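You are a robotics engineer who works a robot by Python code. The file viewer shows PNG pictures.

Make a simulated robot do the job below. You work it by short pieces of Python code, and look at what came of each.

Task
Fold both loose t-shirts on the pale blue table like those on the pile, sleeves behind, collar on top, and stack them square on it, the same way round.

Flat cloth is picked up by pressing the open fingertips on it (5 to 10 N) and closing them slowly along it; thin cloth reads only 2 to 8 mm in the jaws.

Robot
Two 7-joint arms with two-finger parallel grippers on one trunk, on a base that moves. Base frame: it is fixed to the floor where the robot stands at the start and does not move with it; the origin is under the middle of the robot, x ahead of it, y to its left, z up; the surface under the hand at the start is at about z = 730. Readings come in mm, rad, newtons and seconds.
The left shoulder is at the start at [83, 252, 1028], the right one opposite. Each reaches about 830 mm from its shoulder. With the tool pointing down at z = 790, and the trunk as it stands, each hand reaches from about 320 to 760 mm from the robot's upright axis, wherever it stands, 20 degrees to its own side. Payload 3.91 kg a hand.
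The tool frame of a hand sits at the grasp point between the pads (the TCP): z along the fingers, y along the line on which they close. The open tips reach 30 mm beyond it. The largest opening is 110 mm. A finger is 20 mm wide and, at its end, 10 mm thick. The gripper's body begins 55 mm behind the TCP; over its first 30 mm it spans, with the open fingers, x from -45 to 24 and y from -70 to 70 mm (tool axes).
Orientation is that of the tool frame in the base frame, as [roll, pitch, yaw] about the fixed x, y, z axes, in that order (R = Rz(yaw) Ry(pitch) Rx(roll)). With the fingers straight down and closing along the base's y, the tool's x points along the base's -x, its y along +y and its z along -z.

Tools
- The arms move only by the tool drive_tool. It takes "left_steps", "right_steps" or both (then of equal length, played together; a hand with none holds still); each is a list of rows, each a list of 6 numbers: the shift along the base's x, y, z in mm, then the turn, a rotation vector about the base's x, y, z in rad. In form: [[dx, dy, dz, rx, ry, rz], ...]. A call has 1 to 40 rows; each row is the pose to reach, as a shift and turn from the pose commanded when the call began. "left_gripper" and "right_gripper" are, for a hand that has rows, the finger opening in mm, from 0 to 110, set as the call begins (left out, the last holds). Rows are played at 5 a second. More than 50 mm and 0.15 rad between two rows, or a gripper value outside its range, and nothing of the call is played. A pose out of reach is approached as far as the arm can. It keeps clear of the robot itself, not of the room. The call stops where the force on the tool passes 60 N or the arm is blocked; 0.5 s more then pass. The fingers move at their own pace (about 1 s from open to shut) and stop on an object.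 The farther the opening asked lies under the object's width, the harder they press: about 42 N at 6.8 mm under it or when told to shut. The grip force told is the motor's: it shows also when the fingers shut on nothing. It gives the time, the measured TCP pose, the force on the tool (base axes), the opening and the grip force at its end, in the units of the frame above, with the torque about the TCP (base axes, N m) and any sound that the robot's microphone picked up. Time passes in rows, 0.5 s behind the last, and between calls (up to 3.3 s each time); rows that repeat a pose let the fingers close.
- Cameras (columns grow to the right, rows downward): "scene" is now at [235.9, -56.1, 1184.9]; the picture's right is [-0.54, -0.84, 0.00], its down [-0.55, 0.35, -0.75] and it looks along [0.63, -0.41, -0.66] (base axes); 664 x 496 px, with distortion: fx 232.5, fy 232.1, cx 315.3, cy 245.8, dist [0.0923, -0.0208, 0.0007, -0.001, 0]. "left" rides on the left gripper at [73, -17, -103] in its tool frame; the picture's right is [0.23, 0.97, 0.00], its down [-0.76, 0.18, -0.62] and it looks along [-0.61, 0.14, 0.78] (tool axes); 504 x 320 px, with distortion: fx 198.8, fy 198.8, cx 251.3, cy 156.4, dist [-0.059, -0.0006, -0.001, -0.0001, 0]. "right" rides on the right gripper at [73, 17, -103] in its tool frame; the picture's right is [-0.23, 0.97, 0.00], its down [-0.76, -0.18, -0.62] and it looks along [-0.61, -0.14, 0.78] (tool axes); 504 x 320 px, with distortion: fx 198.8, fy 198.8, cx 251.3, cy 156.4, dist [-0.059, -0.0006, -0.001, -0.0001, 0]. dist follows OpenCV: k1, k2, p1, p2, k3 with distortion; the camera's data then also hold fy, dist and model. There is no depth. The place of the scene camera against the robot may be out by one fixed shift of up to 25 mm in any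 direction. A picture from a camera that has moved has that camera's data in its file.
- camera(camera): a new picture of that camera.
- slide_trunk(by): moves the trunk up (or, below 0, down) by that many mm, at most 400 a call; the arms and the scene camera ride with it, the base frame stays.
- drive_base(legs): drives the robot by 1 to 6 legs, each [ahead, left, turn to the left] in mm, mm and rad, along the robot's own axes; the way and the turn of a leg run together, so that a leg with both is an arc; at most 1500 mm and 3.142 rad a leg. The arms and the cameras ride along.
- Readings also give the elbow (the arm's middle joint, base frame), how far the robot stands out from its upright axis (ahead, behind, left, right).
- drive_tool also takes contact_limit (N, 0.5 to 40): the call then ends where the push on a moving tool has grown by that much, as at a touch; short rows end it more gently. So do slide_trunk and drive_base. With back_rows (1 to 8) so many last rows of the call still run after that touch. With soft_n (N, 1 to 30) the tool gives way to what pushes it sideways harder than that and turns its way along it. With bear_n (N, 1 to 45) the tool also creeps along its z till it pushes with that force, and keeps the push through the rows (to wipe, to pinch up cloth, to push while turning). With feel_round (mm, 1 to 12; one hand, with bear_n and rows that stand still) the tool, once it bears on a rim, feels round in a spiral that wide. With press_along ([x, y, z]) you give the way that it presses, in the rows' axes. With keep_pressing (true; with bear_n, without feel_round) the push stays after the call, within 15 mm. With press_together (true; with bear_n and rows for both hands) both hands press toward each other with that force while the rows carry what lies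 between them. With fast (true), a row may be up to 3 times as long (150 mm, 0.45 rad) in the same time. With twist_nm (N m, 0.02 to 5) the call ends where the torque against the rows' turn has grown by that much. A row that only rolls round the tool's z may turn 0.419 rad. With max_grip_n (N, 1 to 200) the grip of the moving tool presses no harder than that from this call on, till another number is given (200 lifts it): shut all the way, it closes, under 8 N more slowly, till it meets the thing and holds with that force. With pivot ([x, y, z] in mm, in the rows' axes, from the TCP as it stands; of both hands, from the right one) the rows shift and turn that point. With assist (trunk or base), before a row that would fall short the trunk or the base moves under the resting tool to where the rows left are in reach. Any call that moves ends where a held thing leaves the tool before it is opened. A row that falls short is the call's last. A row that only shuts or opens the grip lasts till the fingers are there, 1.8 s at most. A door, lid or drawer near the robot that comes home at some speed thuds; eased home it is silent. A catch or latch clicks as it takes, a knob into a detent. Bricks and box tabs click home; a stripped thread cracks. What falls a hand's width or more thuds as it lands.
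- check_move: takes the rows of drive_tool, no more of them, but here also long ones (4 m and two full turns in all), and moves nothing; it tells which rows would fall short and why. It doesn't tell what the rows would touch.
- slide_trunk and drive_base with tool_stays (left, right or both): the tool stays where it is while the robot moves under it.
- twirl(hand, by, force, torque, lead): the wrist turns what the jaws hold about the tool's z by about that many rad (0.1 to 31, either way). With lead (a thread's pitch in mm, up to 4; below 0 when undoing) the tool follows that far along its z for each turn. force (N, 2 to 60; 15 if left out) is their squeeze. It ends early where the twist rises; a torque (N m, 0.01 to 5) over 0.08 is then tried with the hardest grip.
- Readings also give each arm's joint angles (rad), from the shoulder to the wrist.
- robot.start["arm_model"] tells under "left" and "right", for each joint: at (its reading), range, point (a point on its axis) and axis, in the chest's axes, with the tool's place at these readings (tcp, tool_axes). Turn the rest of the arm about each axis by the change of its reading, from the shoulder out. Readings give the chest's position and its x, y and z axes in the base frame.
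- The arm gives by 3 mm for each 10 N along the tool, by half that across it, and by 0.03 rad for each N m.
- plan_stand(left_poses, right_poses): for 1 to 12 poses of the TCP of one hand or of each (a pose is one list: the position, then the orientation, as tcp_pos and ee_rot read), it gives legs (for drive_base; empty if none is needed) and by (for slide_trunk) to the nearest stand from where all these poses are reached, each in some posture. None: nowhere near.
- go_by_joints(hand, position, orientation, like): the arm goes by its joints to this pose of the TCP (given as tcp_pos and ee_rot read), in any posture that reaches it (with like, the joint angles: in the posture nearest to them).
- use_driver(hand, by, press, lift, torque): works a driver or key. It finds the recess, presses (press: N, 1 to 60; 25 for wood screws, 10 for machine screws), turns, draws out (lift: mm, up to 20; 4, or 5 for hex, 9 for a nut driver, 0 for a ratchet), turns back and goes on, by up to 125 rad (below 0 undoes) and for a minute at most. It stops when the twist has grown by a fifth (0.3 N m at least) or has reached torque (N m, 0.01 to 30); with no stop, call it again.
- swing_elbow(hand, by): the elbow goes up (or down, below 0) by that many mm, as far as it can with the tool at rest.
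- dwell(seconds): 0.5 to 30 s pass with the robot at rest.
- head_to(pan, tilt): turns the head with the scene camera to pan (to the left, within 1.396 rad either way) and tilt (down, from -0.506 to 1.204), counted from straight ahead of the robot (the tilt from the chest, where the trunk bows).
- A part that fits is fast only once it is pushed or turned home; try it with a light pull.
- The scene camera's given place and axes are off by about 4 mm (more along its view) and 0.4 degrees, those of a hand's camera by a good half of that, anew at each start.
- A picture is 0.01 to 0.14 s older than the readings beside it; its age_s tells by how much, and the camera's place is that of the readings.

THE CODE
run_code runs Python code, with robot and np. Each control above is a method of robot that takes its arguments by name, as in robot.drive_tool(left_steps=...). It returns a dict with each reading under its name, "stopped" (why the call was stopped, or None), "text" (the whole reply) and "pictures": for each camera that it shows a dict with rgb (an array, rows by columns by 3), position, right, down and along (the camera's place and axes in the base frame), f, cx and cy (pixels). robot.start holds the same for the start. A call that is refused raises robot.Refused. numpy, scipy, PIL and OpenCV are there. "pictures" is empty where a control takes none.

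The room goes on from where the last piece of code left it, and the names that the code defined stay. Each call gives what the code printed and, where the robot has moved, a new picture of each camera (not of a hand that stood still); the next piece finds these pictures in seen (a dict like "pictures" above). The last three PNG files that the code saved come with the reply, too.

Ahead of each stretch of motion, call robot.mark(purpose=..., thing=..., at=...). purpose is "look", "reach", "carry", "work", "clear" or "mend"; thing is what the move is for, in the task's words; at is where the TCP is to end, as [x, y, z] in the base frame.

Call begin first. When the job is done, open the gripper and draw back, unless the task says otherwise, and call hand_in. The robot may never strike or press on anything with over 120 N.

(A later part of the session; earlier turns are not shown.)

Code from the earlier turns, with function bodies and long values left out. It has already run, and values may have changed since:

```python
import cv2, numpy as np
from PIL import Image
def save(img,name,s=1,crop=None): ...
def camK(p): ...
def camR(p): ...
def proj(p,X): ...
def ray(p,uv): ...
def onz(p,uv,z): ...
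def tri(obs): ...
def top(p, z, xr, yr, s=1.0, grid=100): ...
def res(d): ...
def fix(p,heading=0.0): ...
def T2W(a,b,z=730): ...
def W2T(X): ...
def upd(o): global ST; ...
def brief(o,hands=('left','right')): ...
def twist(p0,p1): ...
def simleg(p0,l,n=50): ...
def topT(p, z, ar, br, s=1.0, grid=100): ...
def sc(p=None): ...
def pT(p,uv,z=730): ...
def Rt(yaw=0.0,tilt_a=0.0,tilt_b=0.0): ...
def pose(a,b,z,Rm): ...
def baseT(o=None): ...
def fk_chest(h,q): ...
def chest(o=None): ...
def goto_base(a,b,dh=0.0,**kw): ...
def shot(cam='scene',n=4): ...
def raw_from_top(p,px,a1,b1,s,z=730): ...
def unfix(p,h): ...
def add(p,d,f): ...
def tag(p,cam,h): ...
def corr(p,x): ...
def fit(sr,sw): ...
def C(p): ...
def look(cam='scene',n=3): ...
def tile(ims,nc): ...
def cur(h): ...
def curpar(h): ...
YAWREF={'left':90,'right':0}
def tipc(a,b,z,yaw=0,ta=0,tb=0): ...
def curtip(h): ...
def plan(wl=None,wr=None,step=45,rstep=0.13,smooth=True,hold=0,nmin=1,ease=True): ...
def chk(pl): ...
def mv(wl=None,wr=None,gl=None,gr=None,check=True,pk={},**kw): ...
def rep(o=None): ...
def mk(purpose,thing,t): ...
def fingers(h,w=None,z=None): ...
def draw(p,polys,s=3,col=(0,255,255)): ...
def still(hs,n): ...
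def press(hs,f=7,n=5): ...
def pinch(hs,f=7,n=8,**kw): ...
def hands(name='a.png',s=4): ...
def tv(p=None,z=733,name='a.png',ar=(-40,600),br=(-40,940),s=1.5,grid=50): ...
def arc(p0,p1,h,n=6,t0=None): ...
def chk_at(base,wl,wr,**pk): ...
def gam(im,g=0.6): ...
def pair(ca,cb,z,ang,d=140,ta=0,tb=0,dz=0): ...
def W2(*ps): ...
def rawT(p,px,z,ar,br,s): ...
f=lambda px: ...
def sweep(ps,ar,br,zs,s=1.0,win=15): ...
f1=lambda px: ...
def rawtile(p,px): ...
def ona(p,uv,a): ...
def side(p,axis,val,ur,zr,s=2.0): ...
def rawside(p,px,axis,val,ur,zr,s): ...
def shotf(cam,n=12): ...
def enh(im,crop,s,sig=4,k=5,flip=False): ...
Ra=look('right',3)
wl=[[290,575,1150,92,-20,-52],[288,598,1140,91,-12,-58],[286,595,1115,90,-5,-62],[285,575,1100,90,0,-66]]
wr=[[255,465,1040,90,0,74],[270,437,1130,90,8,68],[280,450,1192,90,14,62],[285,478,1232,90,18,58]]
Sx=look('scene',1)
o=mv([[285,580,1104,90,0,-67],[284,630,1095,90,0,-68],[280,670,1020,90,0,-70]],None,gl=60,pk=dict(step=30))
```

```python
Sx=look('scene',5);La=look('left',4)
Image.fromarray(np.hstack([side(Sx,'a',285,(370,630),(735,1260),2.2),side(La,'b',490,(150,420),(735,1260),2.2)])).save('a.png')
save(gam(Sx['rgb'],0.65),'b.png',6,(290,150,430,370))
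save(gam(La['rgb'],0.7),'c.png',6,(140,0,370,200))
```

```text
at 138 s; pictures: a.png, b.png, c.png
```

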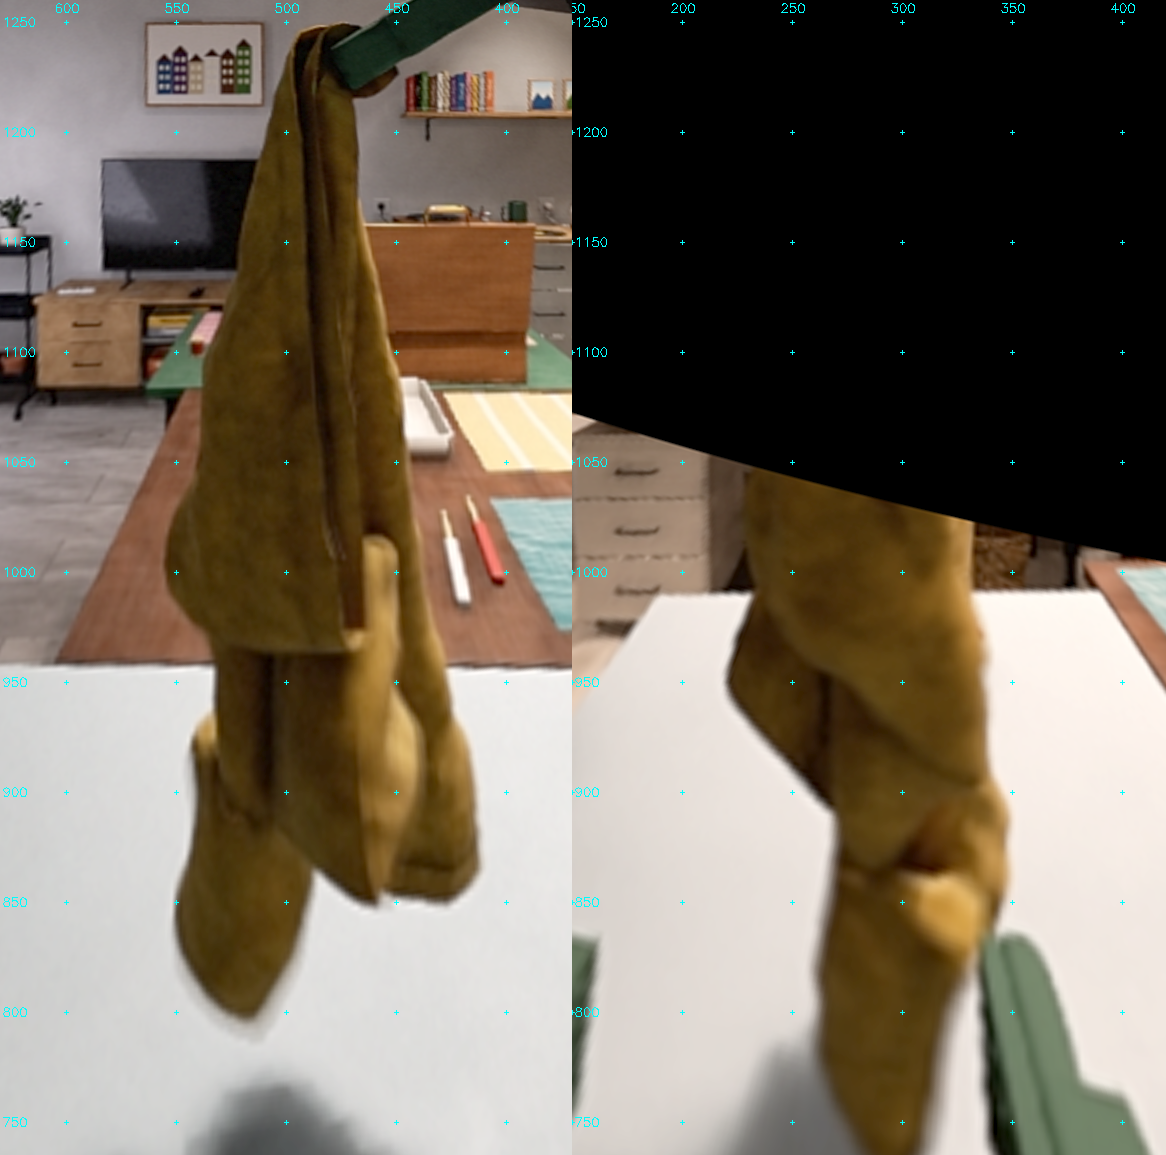

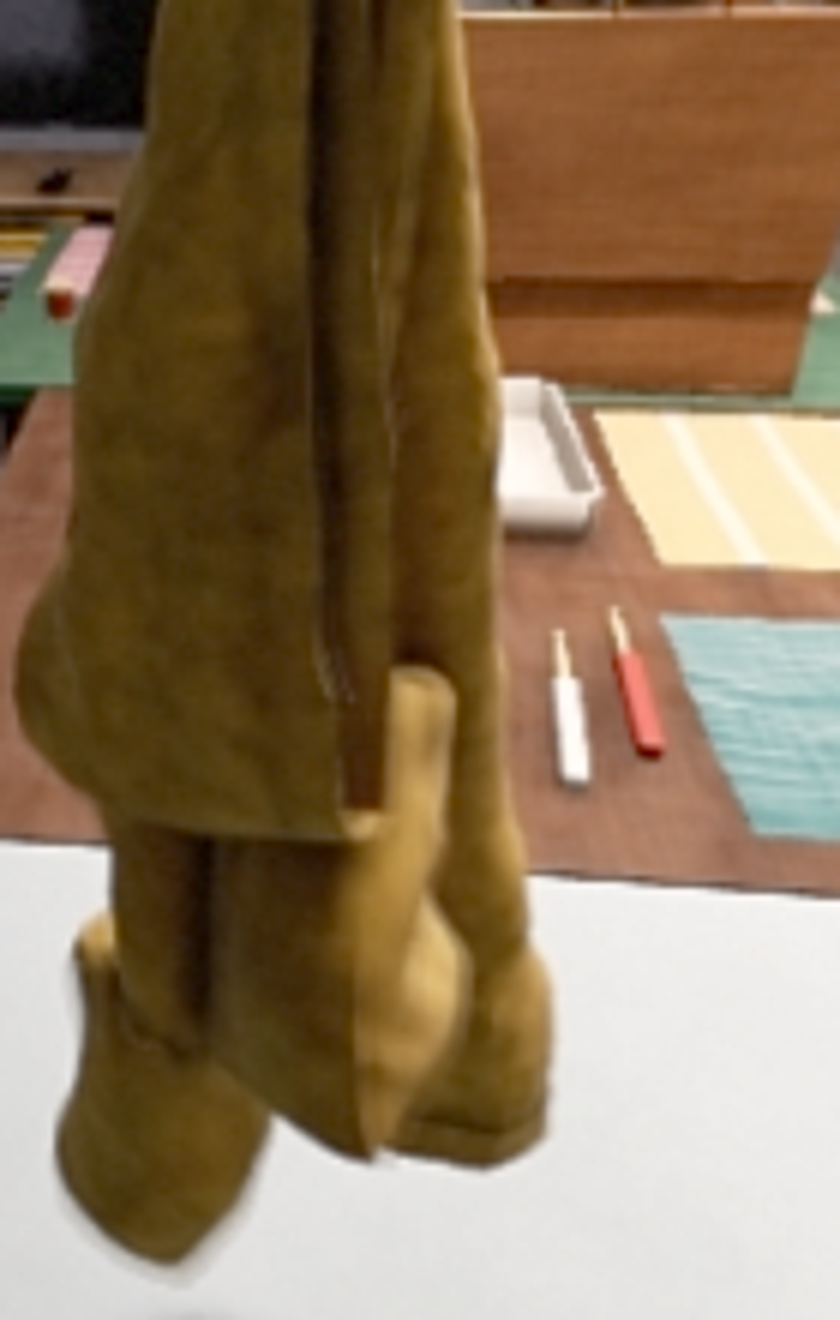

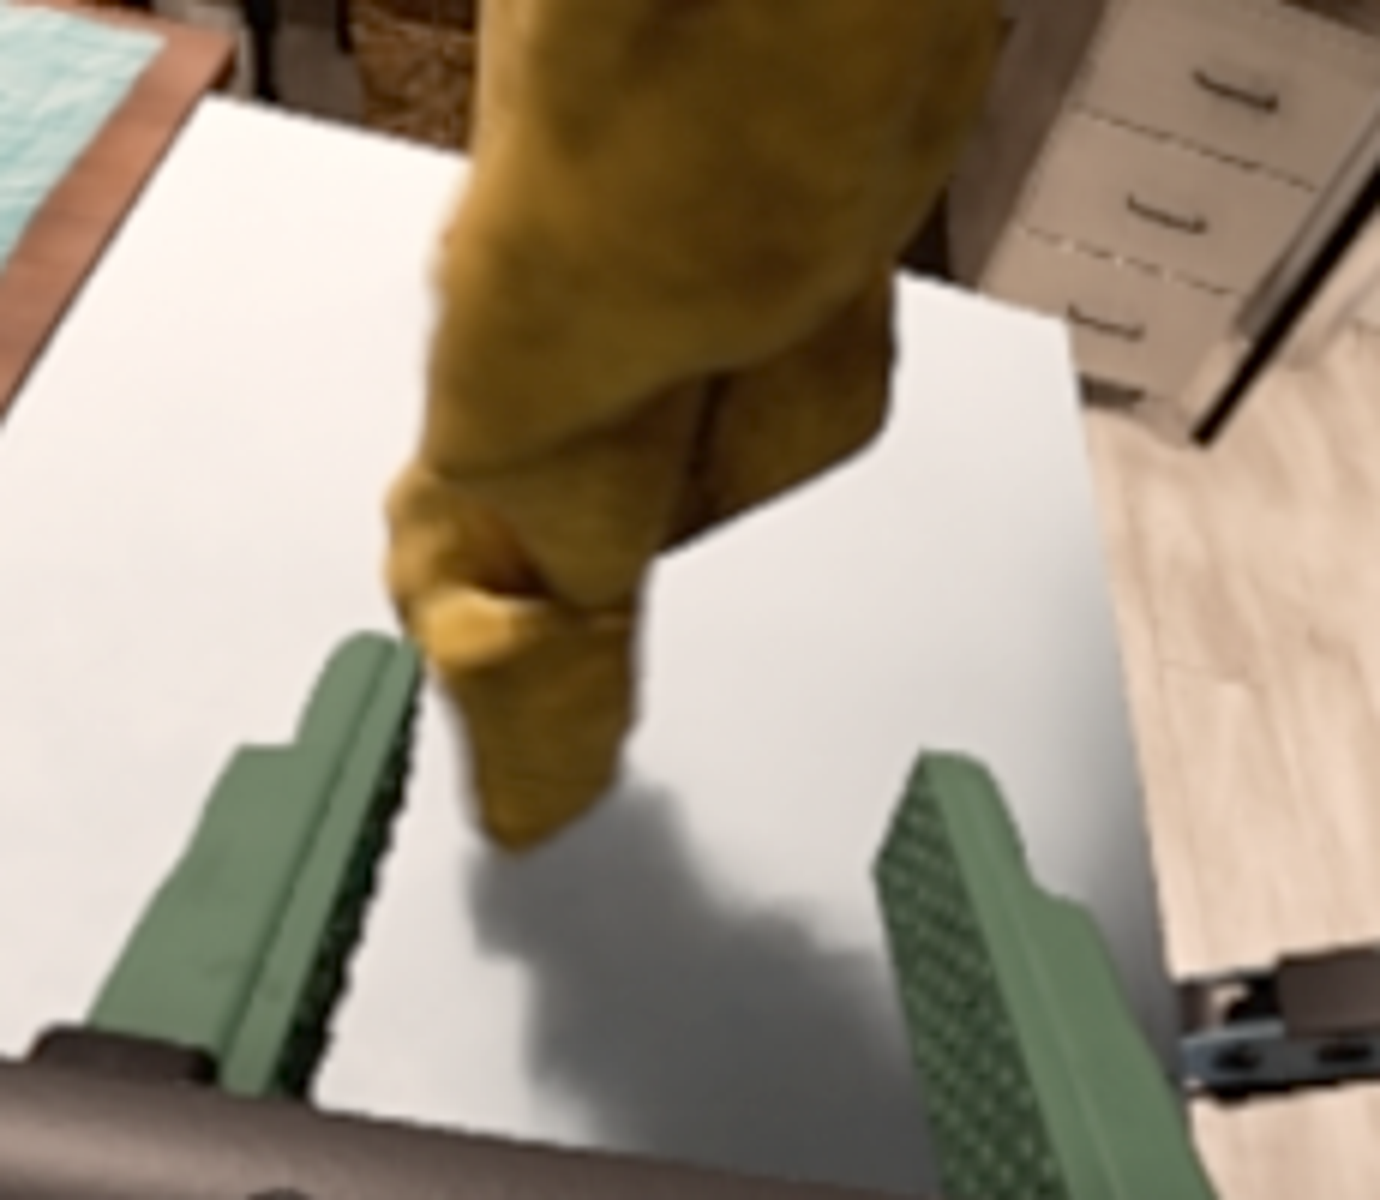

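```python
YAWREF['right']=30
wr=[[288,478,1200,55,24,38],[292,476,1170,10,26,22],[295,475,1150,-40,26,12]]
wl=[[265,680,1000,90,6,-70],[250,685,975,90,12,-70],[240,685,960,90,18,-70]]
pl=plan(wl,wr,step=30,rstep=0.11); print(len(pl['left_steps']),chk(pl))
mk('work','yellow t-shirt, turn its second hem corner to the left hand',wr[-1])
o=mv(wl,wr,pk=dict(step=30,rstep=0.11))
```

```text
21 every row is in reach
t=142.8 stopped=None base=[-252.895, 490.719, -0.003] chest z=1040.7
  left: tip=[240.7, 684.2, 960.1, 89.9, 17.8, -70.0] F=[-0.5, 1.1, 0.0] w=60.2 g=0.1 q=[1.33, 1.25, -0.6, 2.04, -0.83, 0.86, -1.15] el=[-65.0, 1048.0, 956.0]
  right: tip=[295.0, 475.2, 1150.1, -40.0, 25.8, 12.2] F=[0.5, -0.7, -0.8] w=2.4 g=41.8 q=[2.72, 0.27, -1.35, 1.43, 1.71, -1.64, 1.92] el=[104.0, 170.0, 1208.0]
  >> ["left joints allow a turn about the tool's z of: [2.094, -4.363]", "right joints allow a turn about the tool's z of: [1.047, -4.887]"]
at 143 s; pictures: scene, right, left
```

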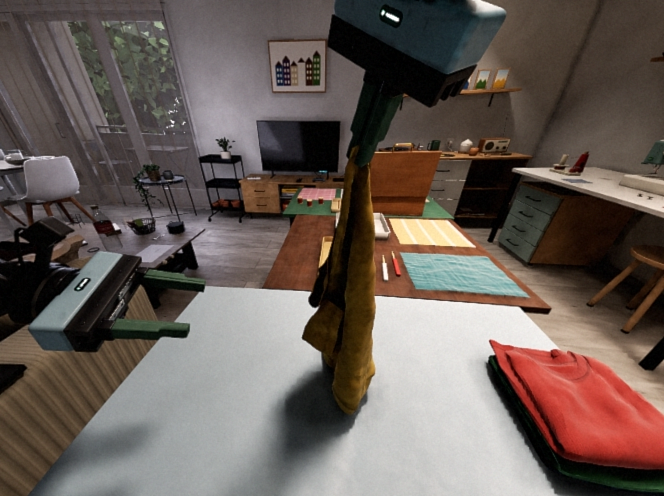

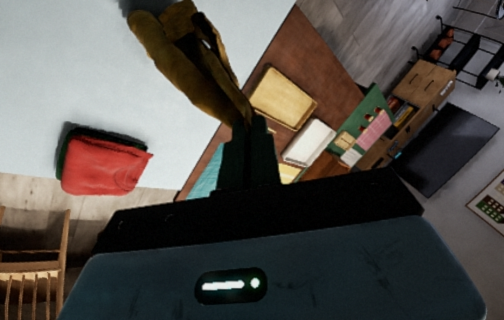

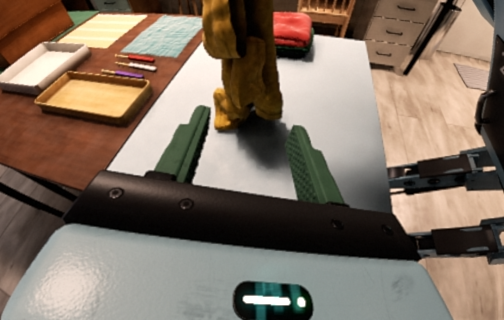

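```python
Sx=look('scene',4);La=look('left',4)
Image.fromarray(np.hstack([side(Sx,'a',285,(370,630),(735,1180),2.5),side(La,'b',520,(150,420),(735,1180),2.5)])).save('a.png')
save(gam(La['rgb'],0.7),'c.png',6,(140,0,370,200))
```

```text
at 143 s; pictures: a.png, c.png
```

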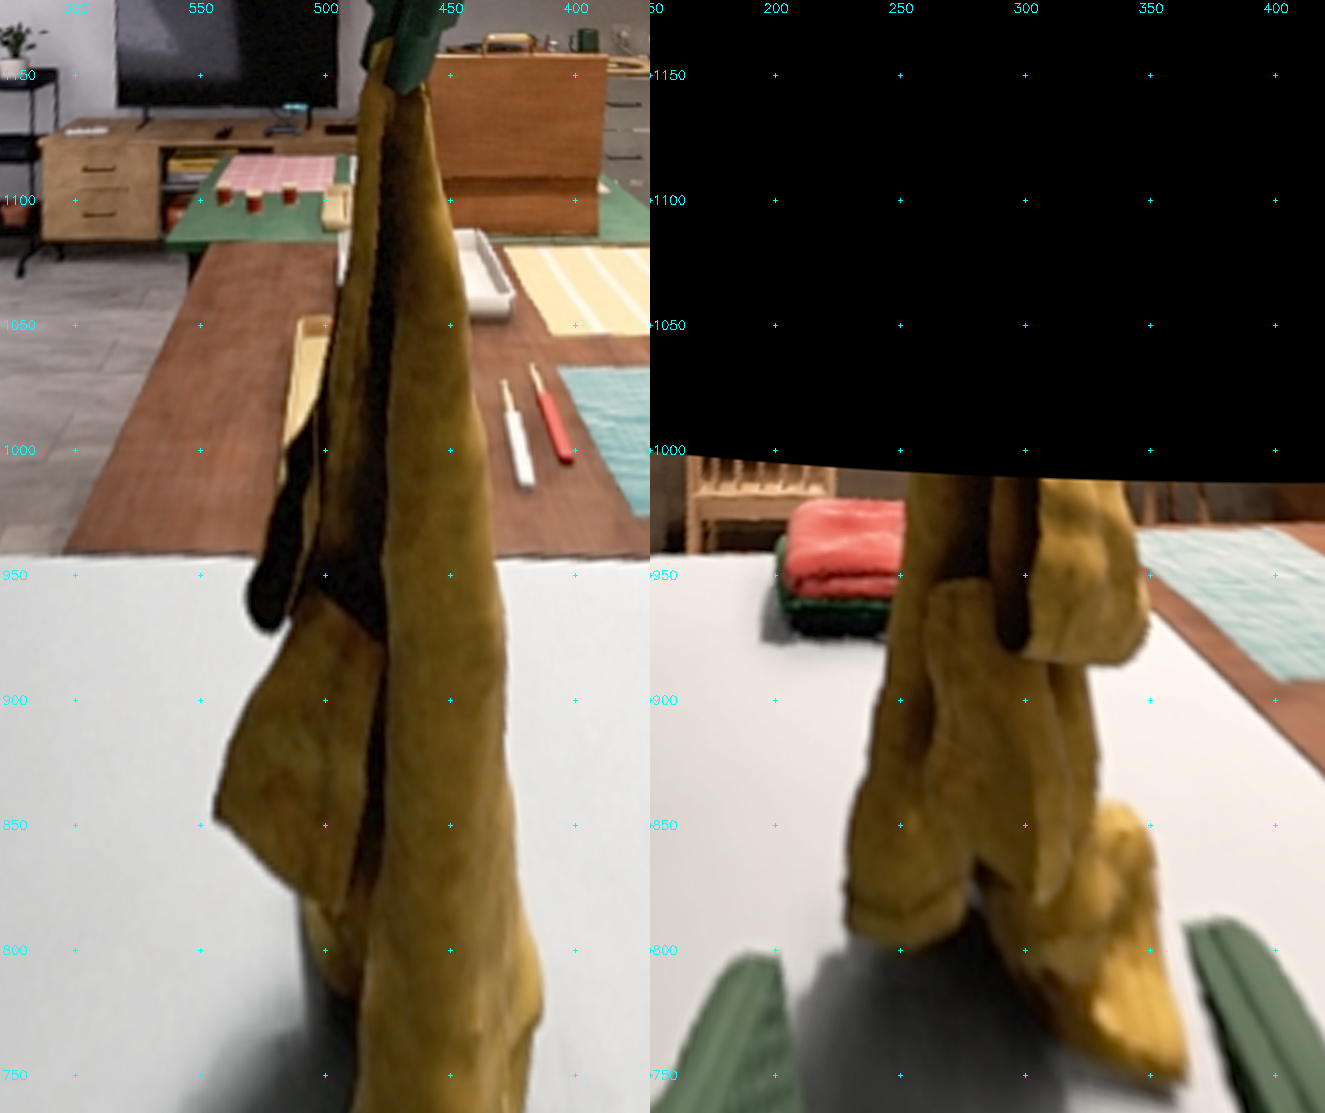

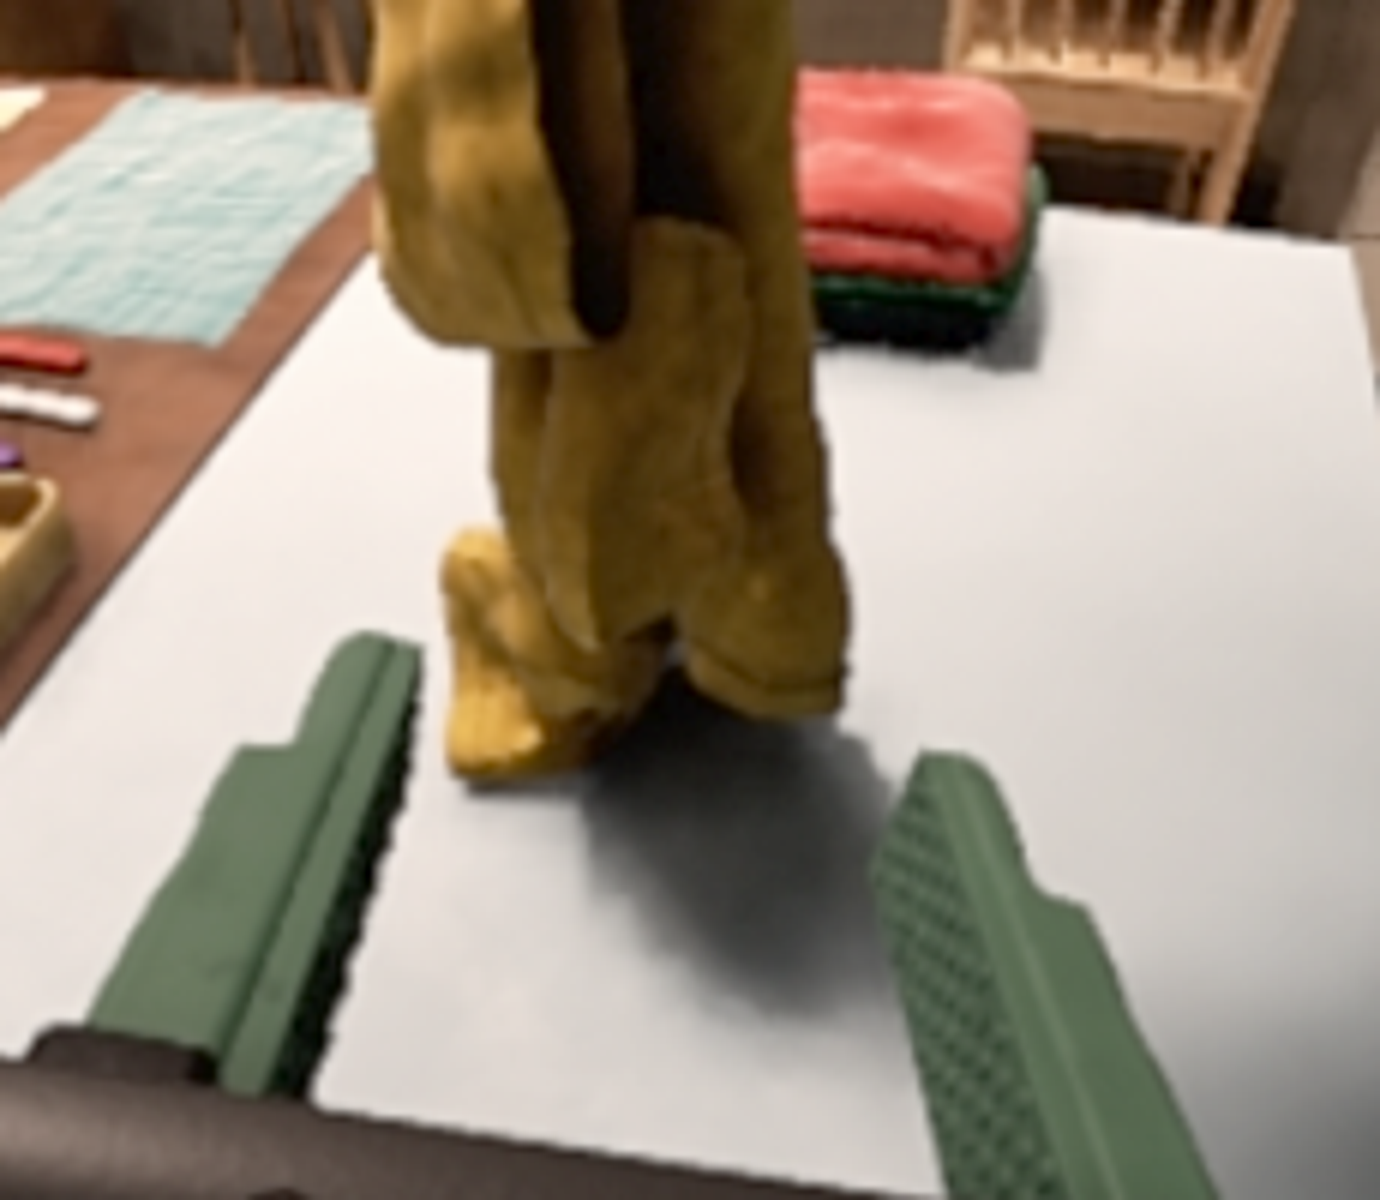

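```python
X,e=tri([(Sx,rawside(Sx,(268,631),'a',285,(370,630),(735,1180),2.5)),(La,rawside(La,(1014-650,652),'b',520,(150,420),(735,1180),2.5))]); print(W2T(X).round(),e)
mk('reach','yellow t-shirt, second hem corner',[310,508,926,130,49,-58])
o=mv([[245,600,950,115,36,-66],[276,549,938,130,49,-58]],None,gl=36,pk=dict(step=30))
Sx=look('scene',3);La=look('left',3)
save(gam(La['rgb'],0.6),'b.png',6,(140,0,370,200))
save(gam(Sx['rgb'],0.6),'a.png',7,(230,240,390,370))
```

```text
[294. 523. 920.] [0.9077158741141301, 0.9077158741141683]
t=144.8 stopped=None base=[-252.855, 490.627, -0.003] chest z=1040.7
  left: tip=[275.7, 549.2, 938.0, 130.0, 49.3, -58.1] F=[-0.3, 0.9, 0.1] w=36.2 g=0.1 q=[1.38, 0.85, -0.81, 2.33, -2.41, 0.74, 0.5] el=[15.0, 973.0, 877.0]
  right: tip=[294.9, 475.3, 1150.3, -39.8, 25.8, 12.2] F=[0.5, -0.8, -1.3] w=2.4 g=42.7 q=[2.72, 0.27, -1.35, 1.43, 1.71, -1.64, 1.92] el=[104.0, 170.0, 1208.0]
  >> ["left joints allow a turn about the tool's z of: [4.189, -3.491]"]
at 145 s; pictures: scene, left, b.png, a.png
```

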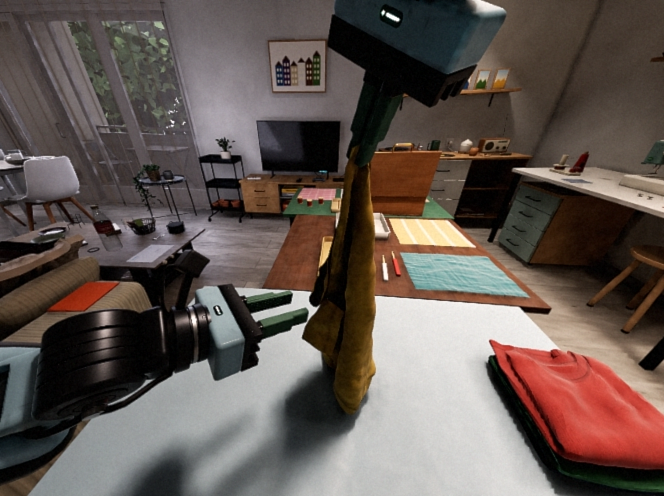

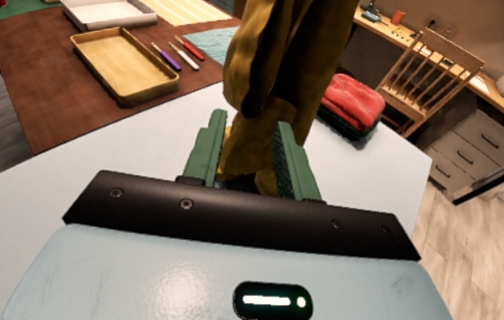

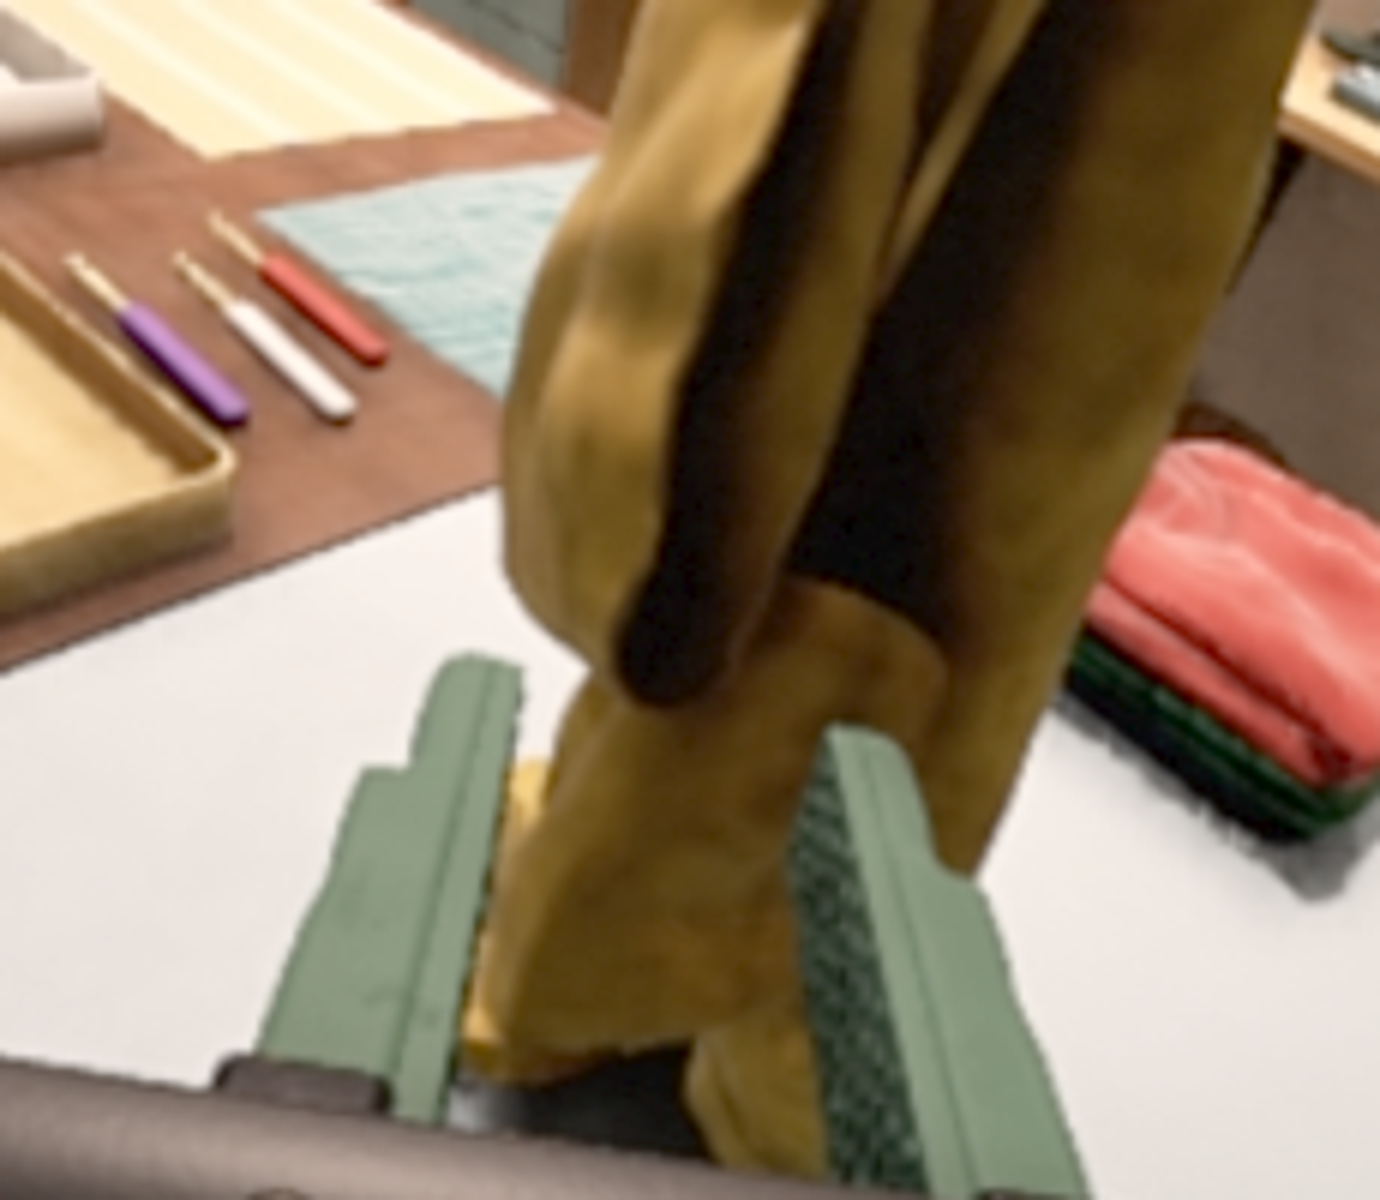

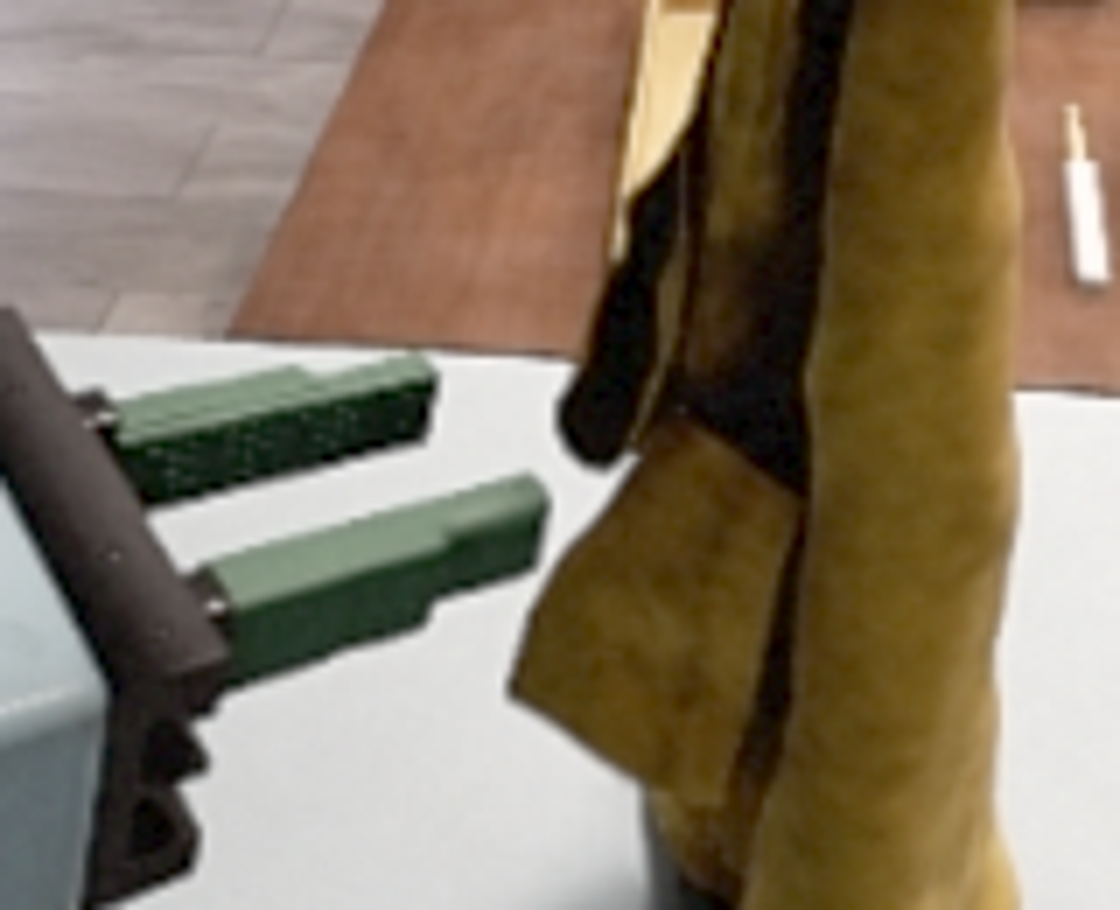

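```python
p_,R_=cur('left')
def intool(h,X):
    p_,R_=cur(h); return (R_.T@(X-p_)-[0,0,30]).round(1)
for n,g in dict(loop=[(Sx,(230+600/7,240+465/7)),(La,(140+665/6,705/6))],sleevetop=[(Sx,(230+685/7,240+415/7)),(La,(140+800/6,575/6))],sleevetip=[(Sx,(230+512/7,240+690/7)),(La,(140+510/6,1040/6))],hem30=[(Sx,(230+630/7,240+205/7)),(La,(140+740/6,210/6))]).items():
    X,e=tri(g); print(n,W2T(X).round(),np.round(e,1),intool('left',X))
```

```text
loop [293. 521. 918.] [0.3 0.3] [-11.4   4.7  36.7]
sleevetop [289. 501. 939.] [0.6 0.6] [11.3 20.8 43.6]
sleevetip [293. 544. 842.] [0.2 0.2] [-89.8  -8.8  37.7]
hem30 [305. 515. 986.] [0.8 0.8] [56.9 -1.  32.5]
at 145 s; pictures: none, as the robot has not moved
```

```python
tgt=W2T(p_+R_@np.array([0.5,0,30+56])); c=curtip('left')
o=mv([[*tgt,*c[3:]]],None,pk=dict(step=18))
La=look('left',1); i1=gam(draw(La,[],5)[200:950,850:1750],0.6)
o=upd(robot.drive_tool(left_steps=[[0,0,0,0,0,0]]*5,left_gripper=0,max_grip_n=35)); rep(o)
Sx=look('scene',3);La=look('left',2); i2=gam(draw(La,[],5)[200:950,850:1750],0.6)
Image.fromarray(np.hstack([i1,i2])).save('b.png')
save(gam(Sx['rgb'],0.6),'a.png',7,(230,240,390,370))
```

```text
t=146.7 stopped=None base=[-252.855, 490.627, -0.003] chest z=1040.7
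  left: tip=[310.8, 508.0, 924.1, 129.9, 49.2, -58.2] F=[-0.2, 0.7, 0.2] w=36.2 g=0.0 q=[1.42, 0.68, -0.87, 2.18, -2.47, 0.76, 0.46] el=[48.0, 927.0, 857.0]
  right: tip=[294.8, 475.4, 1150.2, -39.8, 25.8, 12.2] F=[0.2, -0.7, -1.1] w=2.4 g=42.2 q=[2.72, 0.27, -1.35, 1.43, 1.71, -1.64, 1.92] el=[104.0, 170.0, 1208.0]
  >> ["left joints allow a turn about the tool's z of: [4.189, -3.491]"]
t=149.1 stopped=None base=[-252.855, 490.627, -0.003] chest z=1040.7
  left: tip=[310.5, 507.8, 924.6, 130.0, 49.3, -58.1] F=[-0.5, 0.6, 0.2] w=4.2 g=38.3 q=[1.42, 0.68, -0.87, 2.18, -2.47, 0.76, 0.46] el=[48.0, 926.0, 857.0]
  right: tip=[294.9, 475.2, 1150.1, -39.8, 25.8, 12.2] F=[0.1, -0.7, -1.3] w=2.4 g=41.8 q=[2.72, 0.27, -1.35, 1.43, 1.71, -1.64, 1.92] el=[104.0, 170.0, 1208.0]
  >> ['left_mean force: [-0.4, 0.7, 0.16]', 'right_mean force: [0.11, -0.72, -1.25]', "left joints allow a turn about the tool's z of: [4.189, -3.491]"]
at 149 s; pictures: scene, left, b.png, a.png
```

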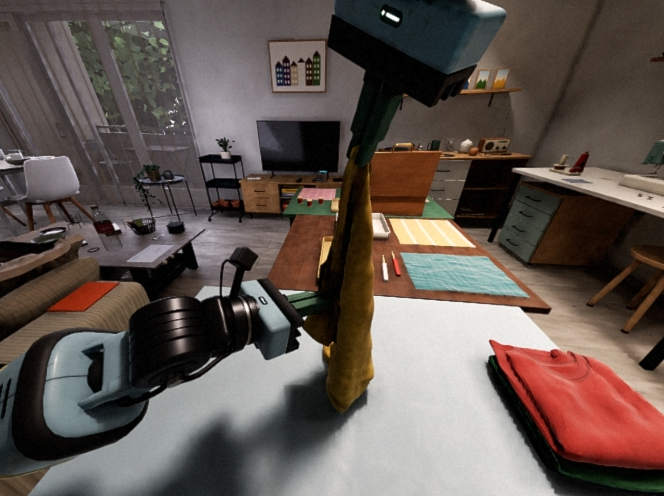

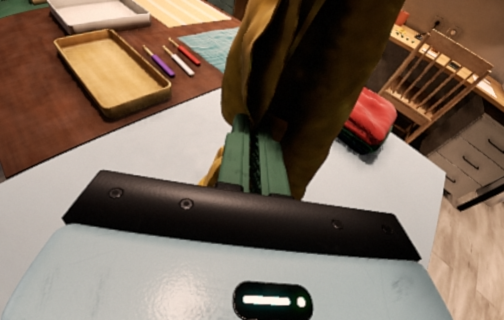

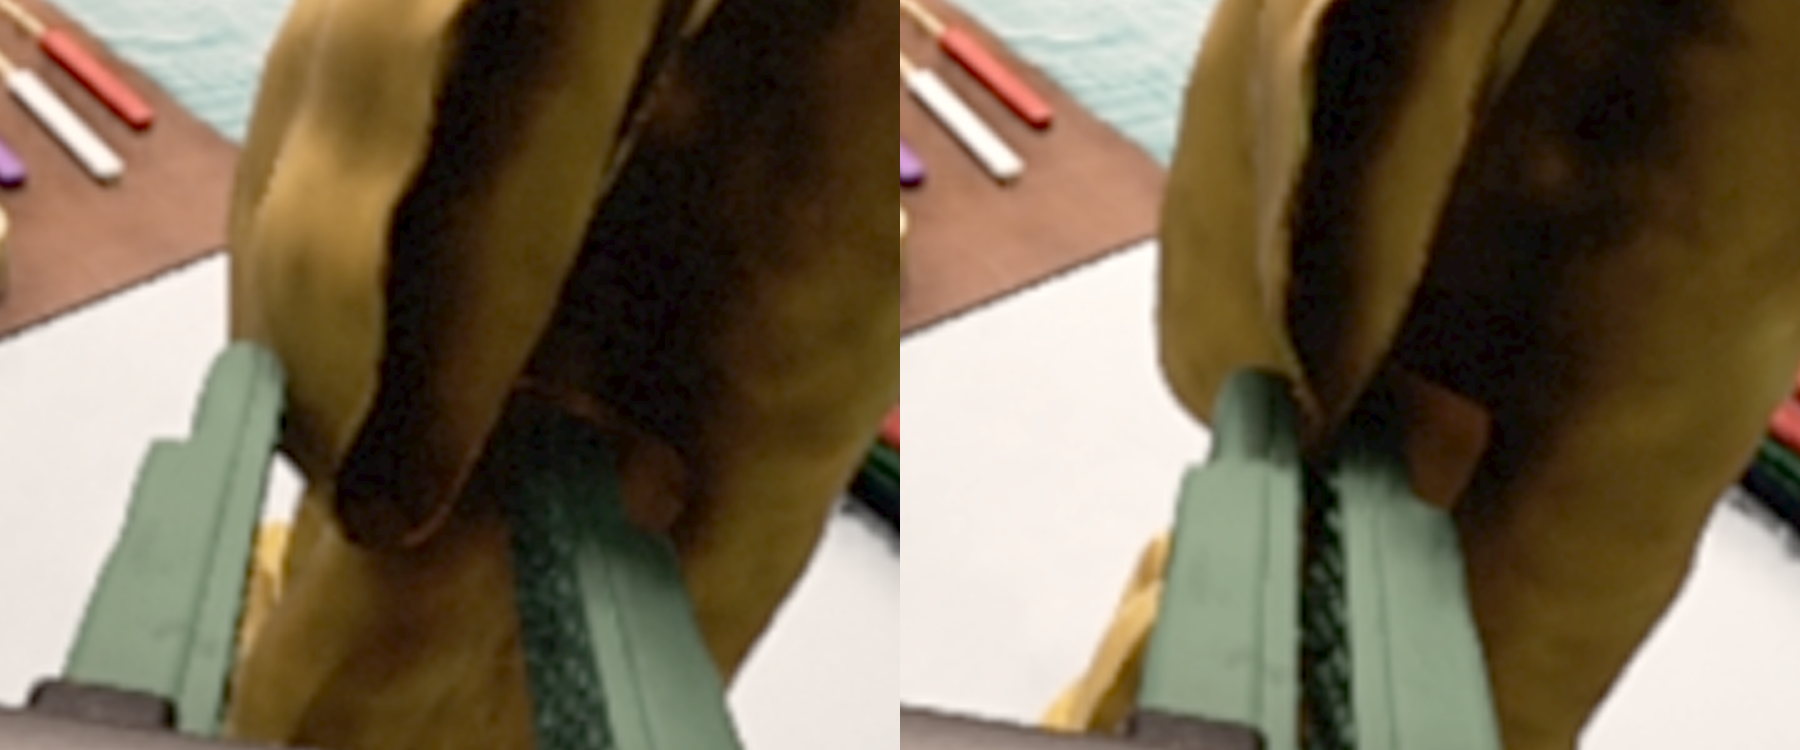

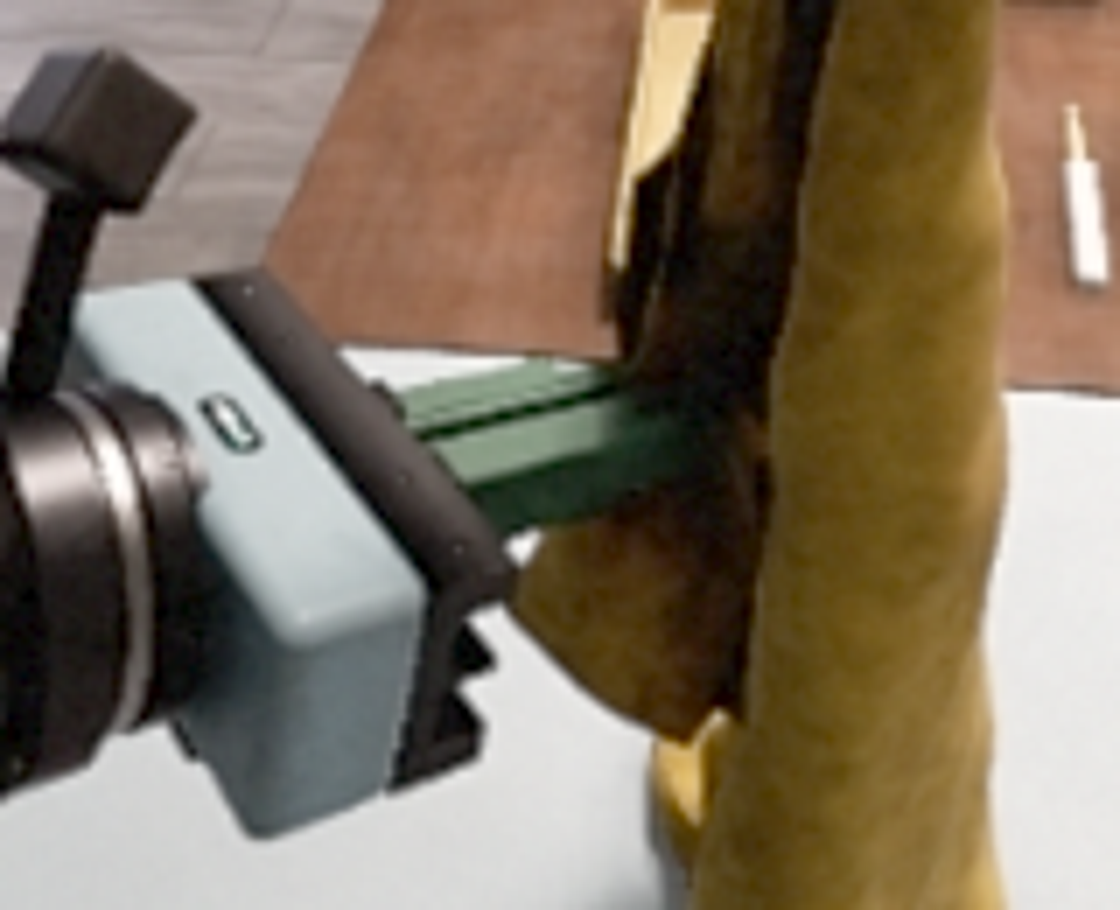

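```python
mk('work','yellow t-shirt, spread it by both hem corners',[290,610,1150,90,22,-14])
wl=[[300,550,945,122,42,-58],[294,590,1000,112,34,-54]]
wr=[[294,460,1152,-20,26,12],[292,432,1155,10,25,12]]
print([round(np.linalg.norm(np.array(a[:3])-b[:3])) for a,b in zip(wl,wr)])
o=mv(wl,wr,pk=dict(step=25,rstep=0.11))
Sx=look('scene',1);La=look('left',1)
save(gam(Sx['rgb'],0.6),'a.png',4,(200,130,450,420))
save(gam(La['rgb'],0.6),'b.png',5,(140,0,400,200))
```

```text
[226, 221]
t=151.1 stopped=None base=[-252.946, 490.587, -0.003] chest z=1040.4
  left: tip=[293.6, 590.2, 1000.4, 112.0, 34.0, -54.0] F=[-0.7, 0.7, -0.2] w=4.0 g=37.9 q=[1.78, 0.95, -0.87, 2.13, -1.68, 0.9, -0.06] el=[39.0, 994.0, 968.0]
  right: tip=[291.9, 432.1, 1154.7, 9.8, 25.3, 12.0] F=[0.6, -0.4, -1.1] w=2.4 g=41.7 q=[2.69, 0.37, -1.29, 1.48, 1.71, -1.7, 1.02] el=[101.0, 137.0, 1197.0]
  >> ["left joints allow a turn about the tool's z of: [2.967, -3.142]", "right joints allow a turn about the tool's z of: [1.92, -4.014]"]
at 151 s; pictures: scene, right, left, a.png, b.png
```

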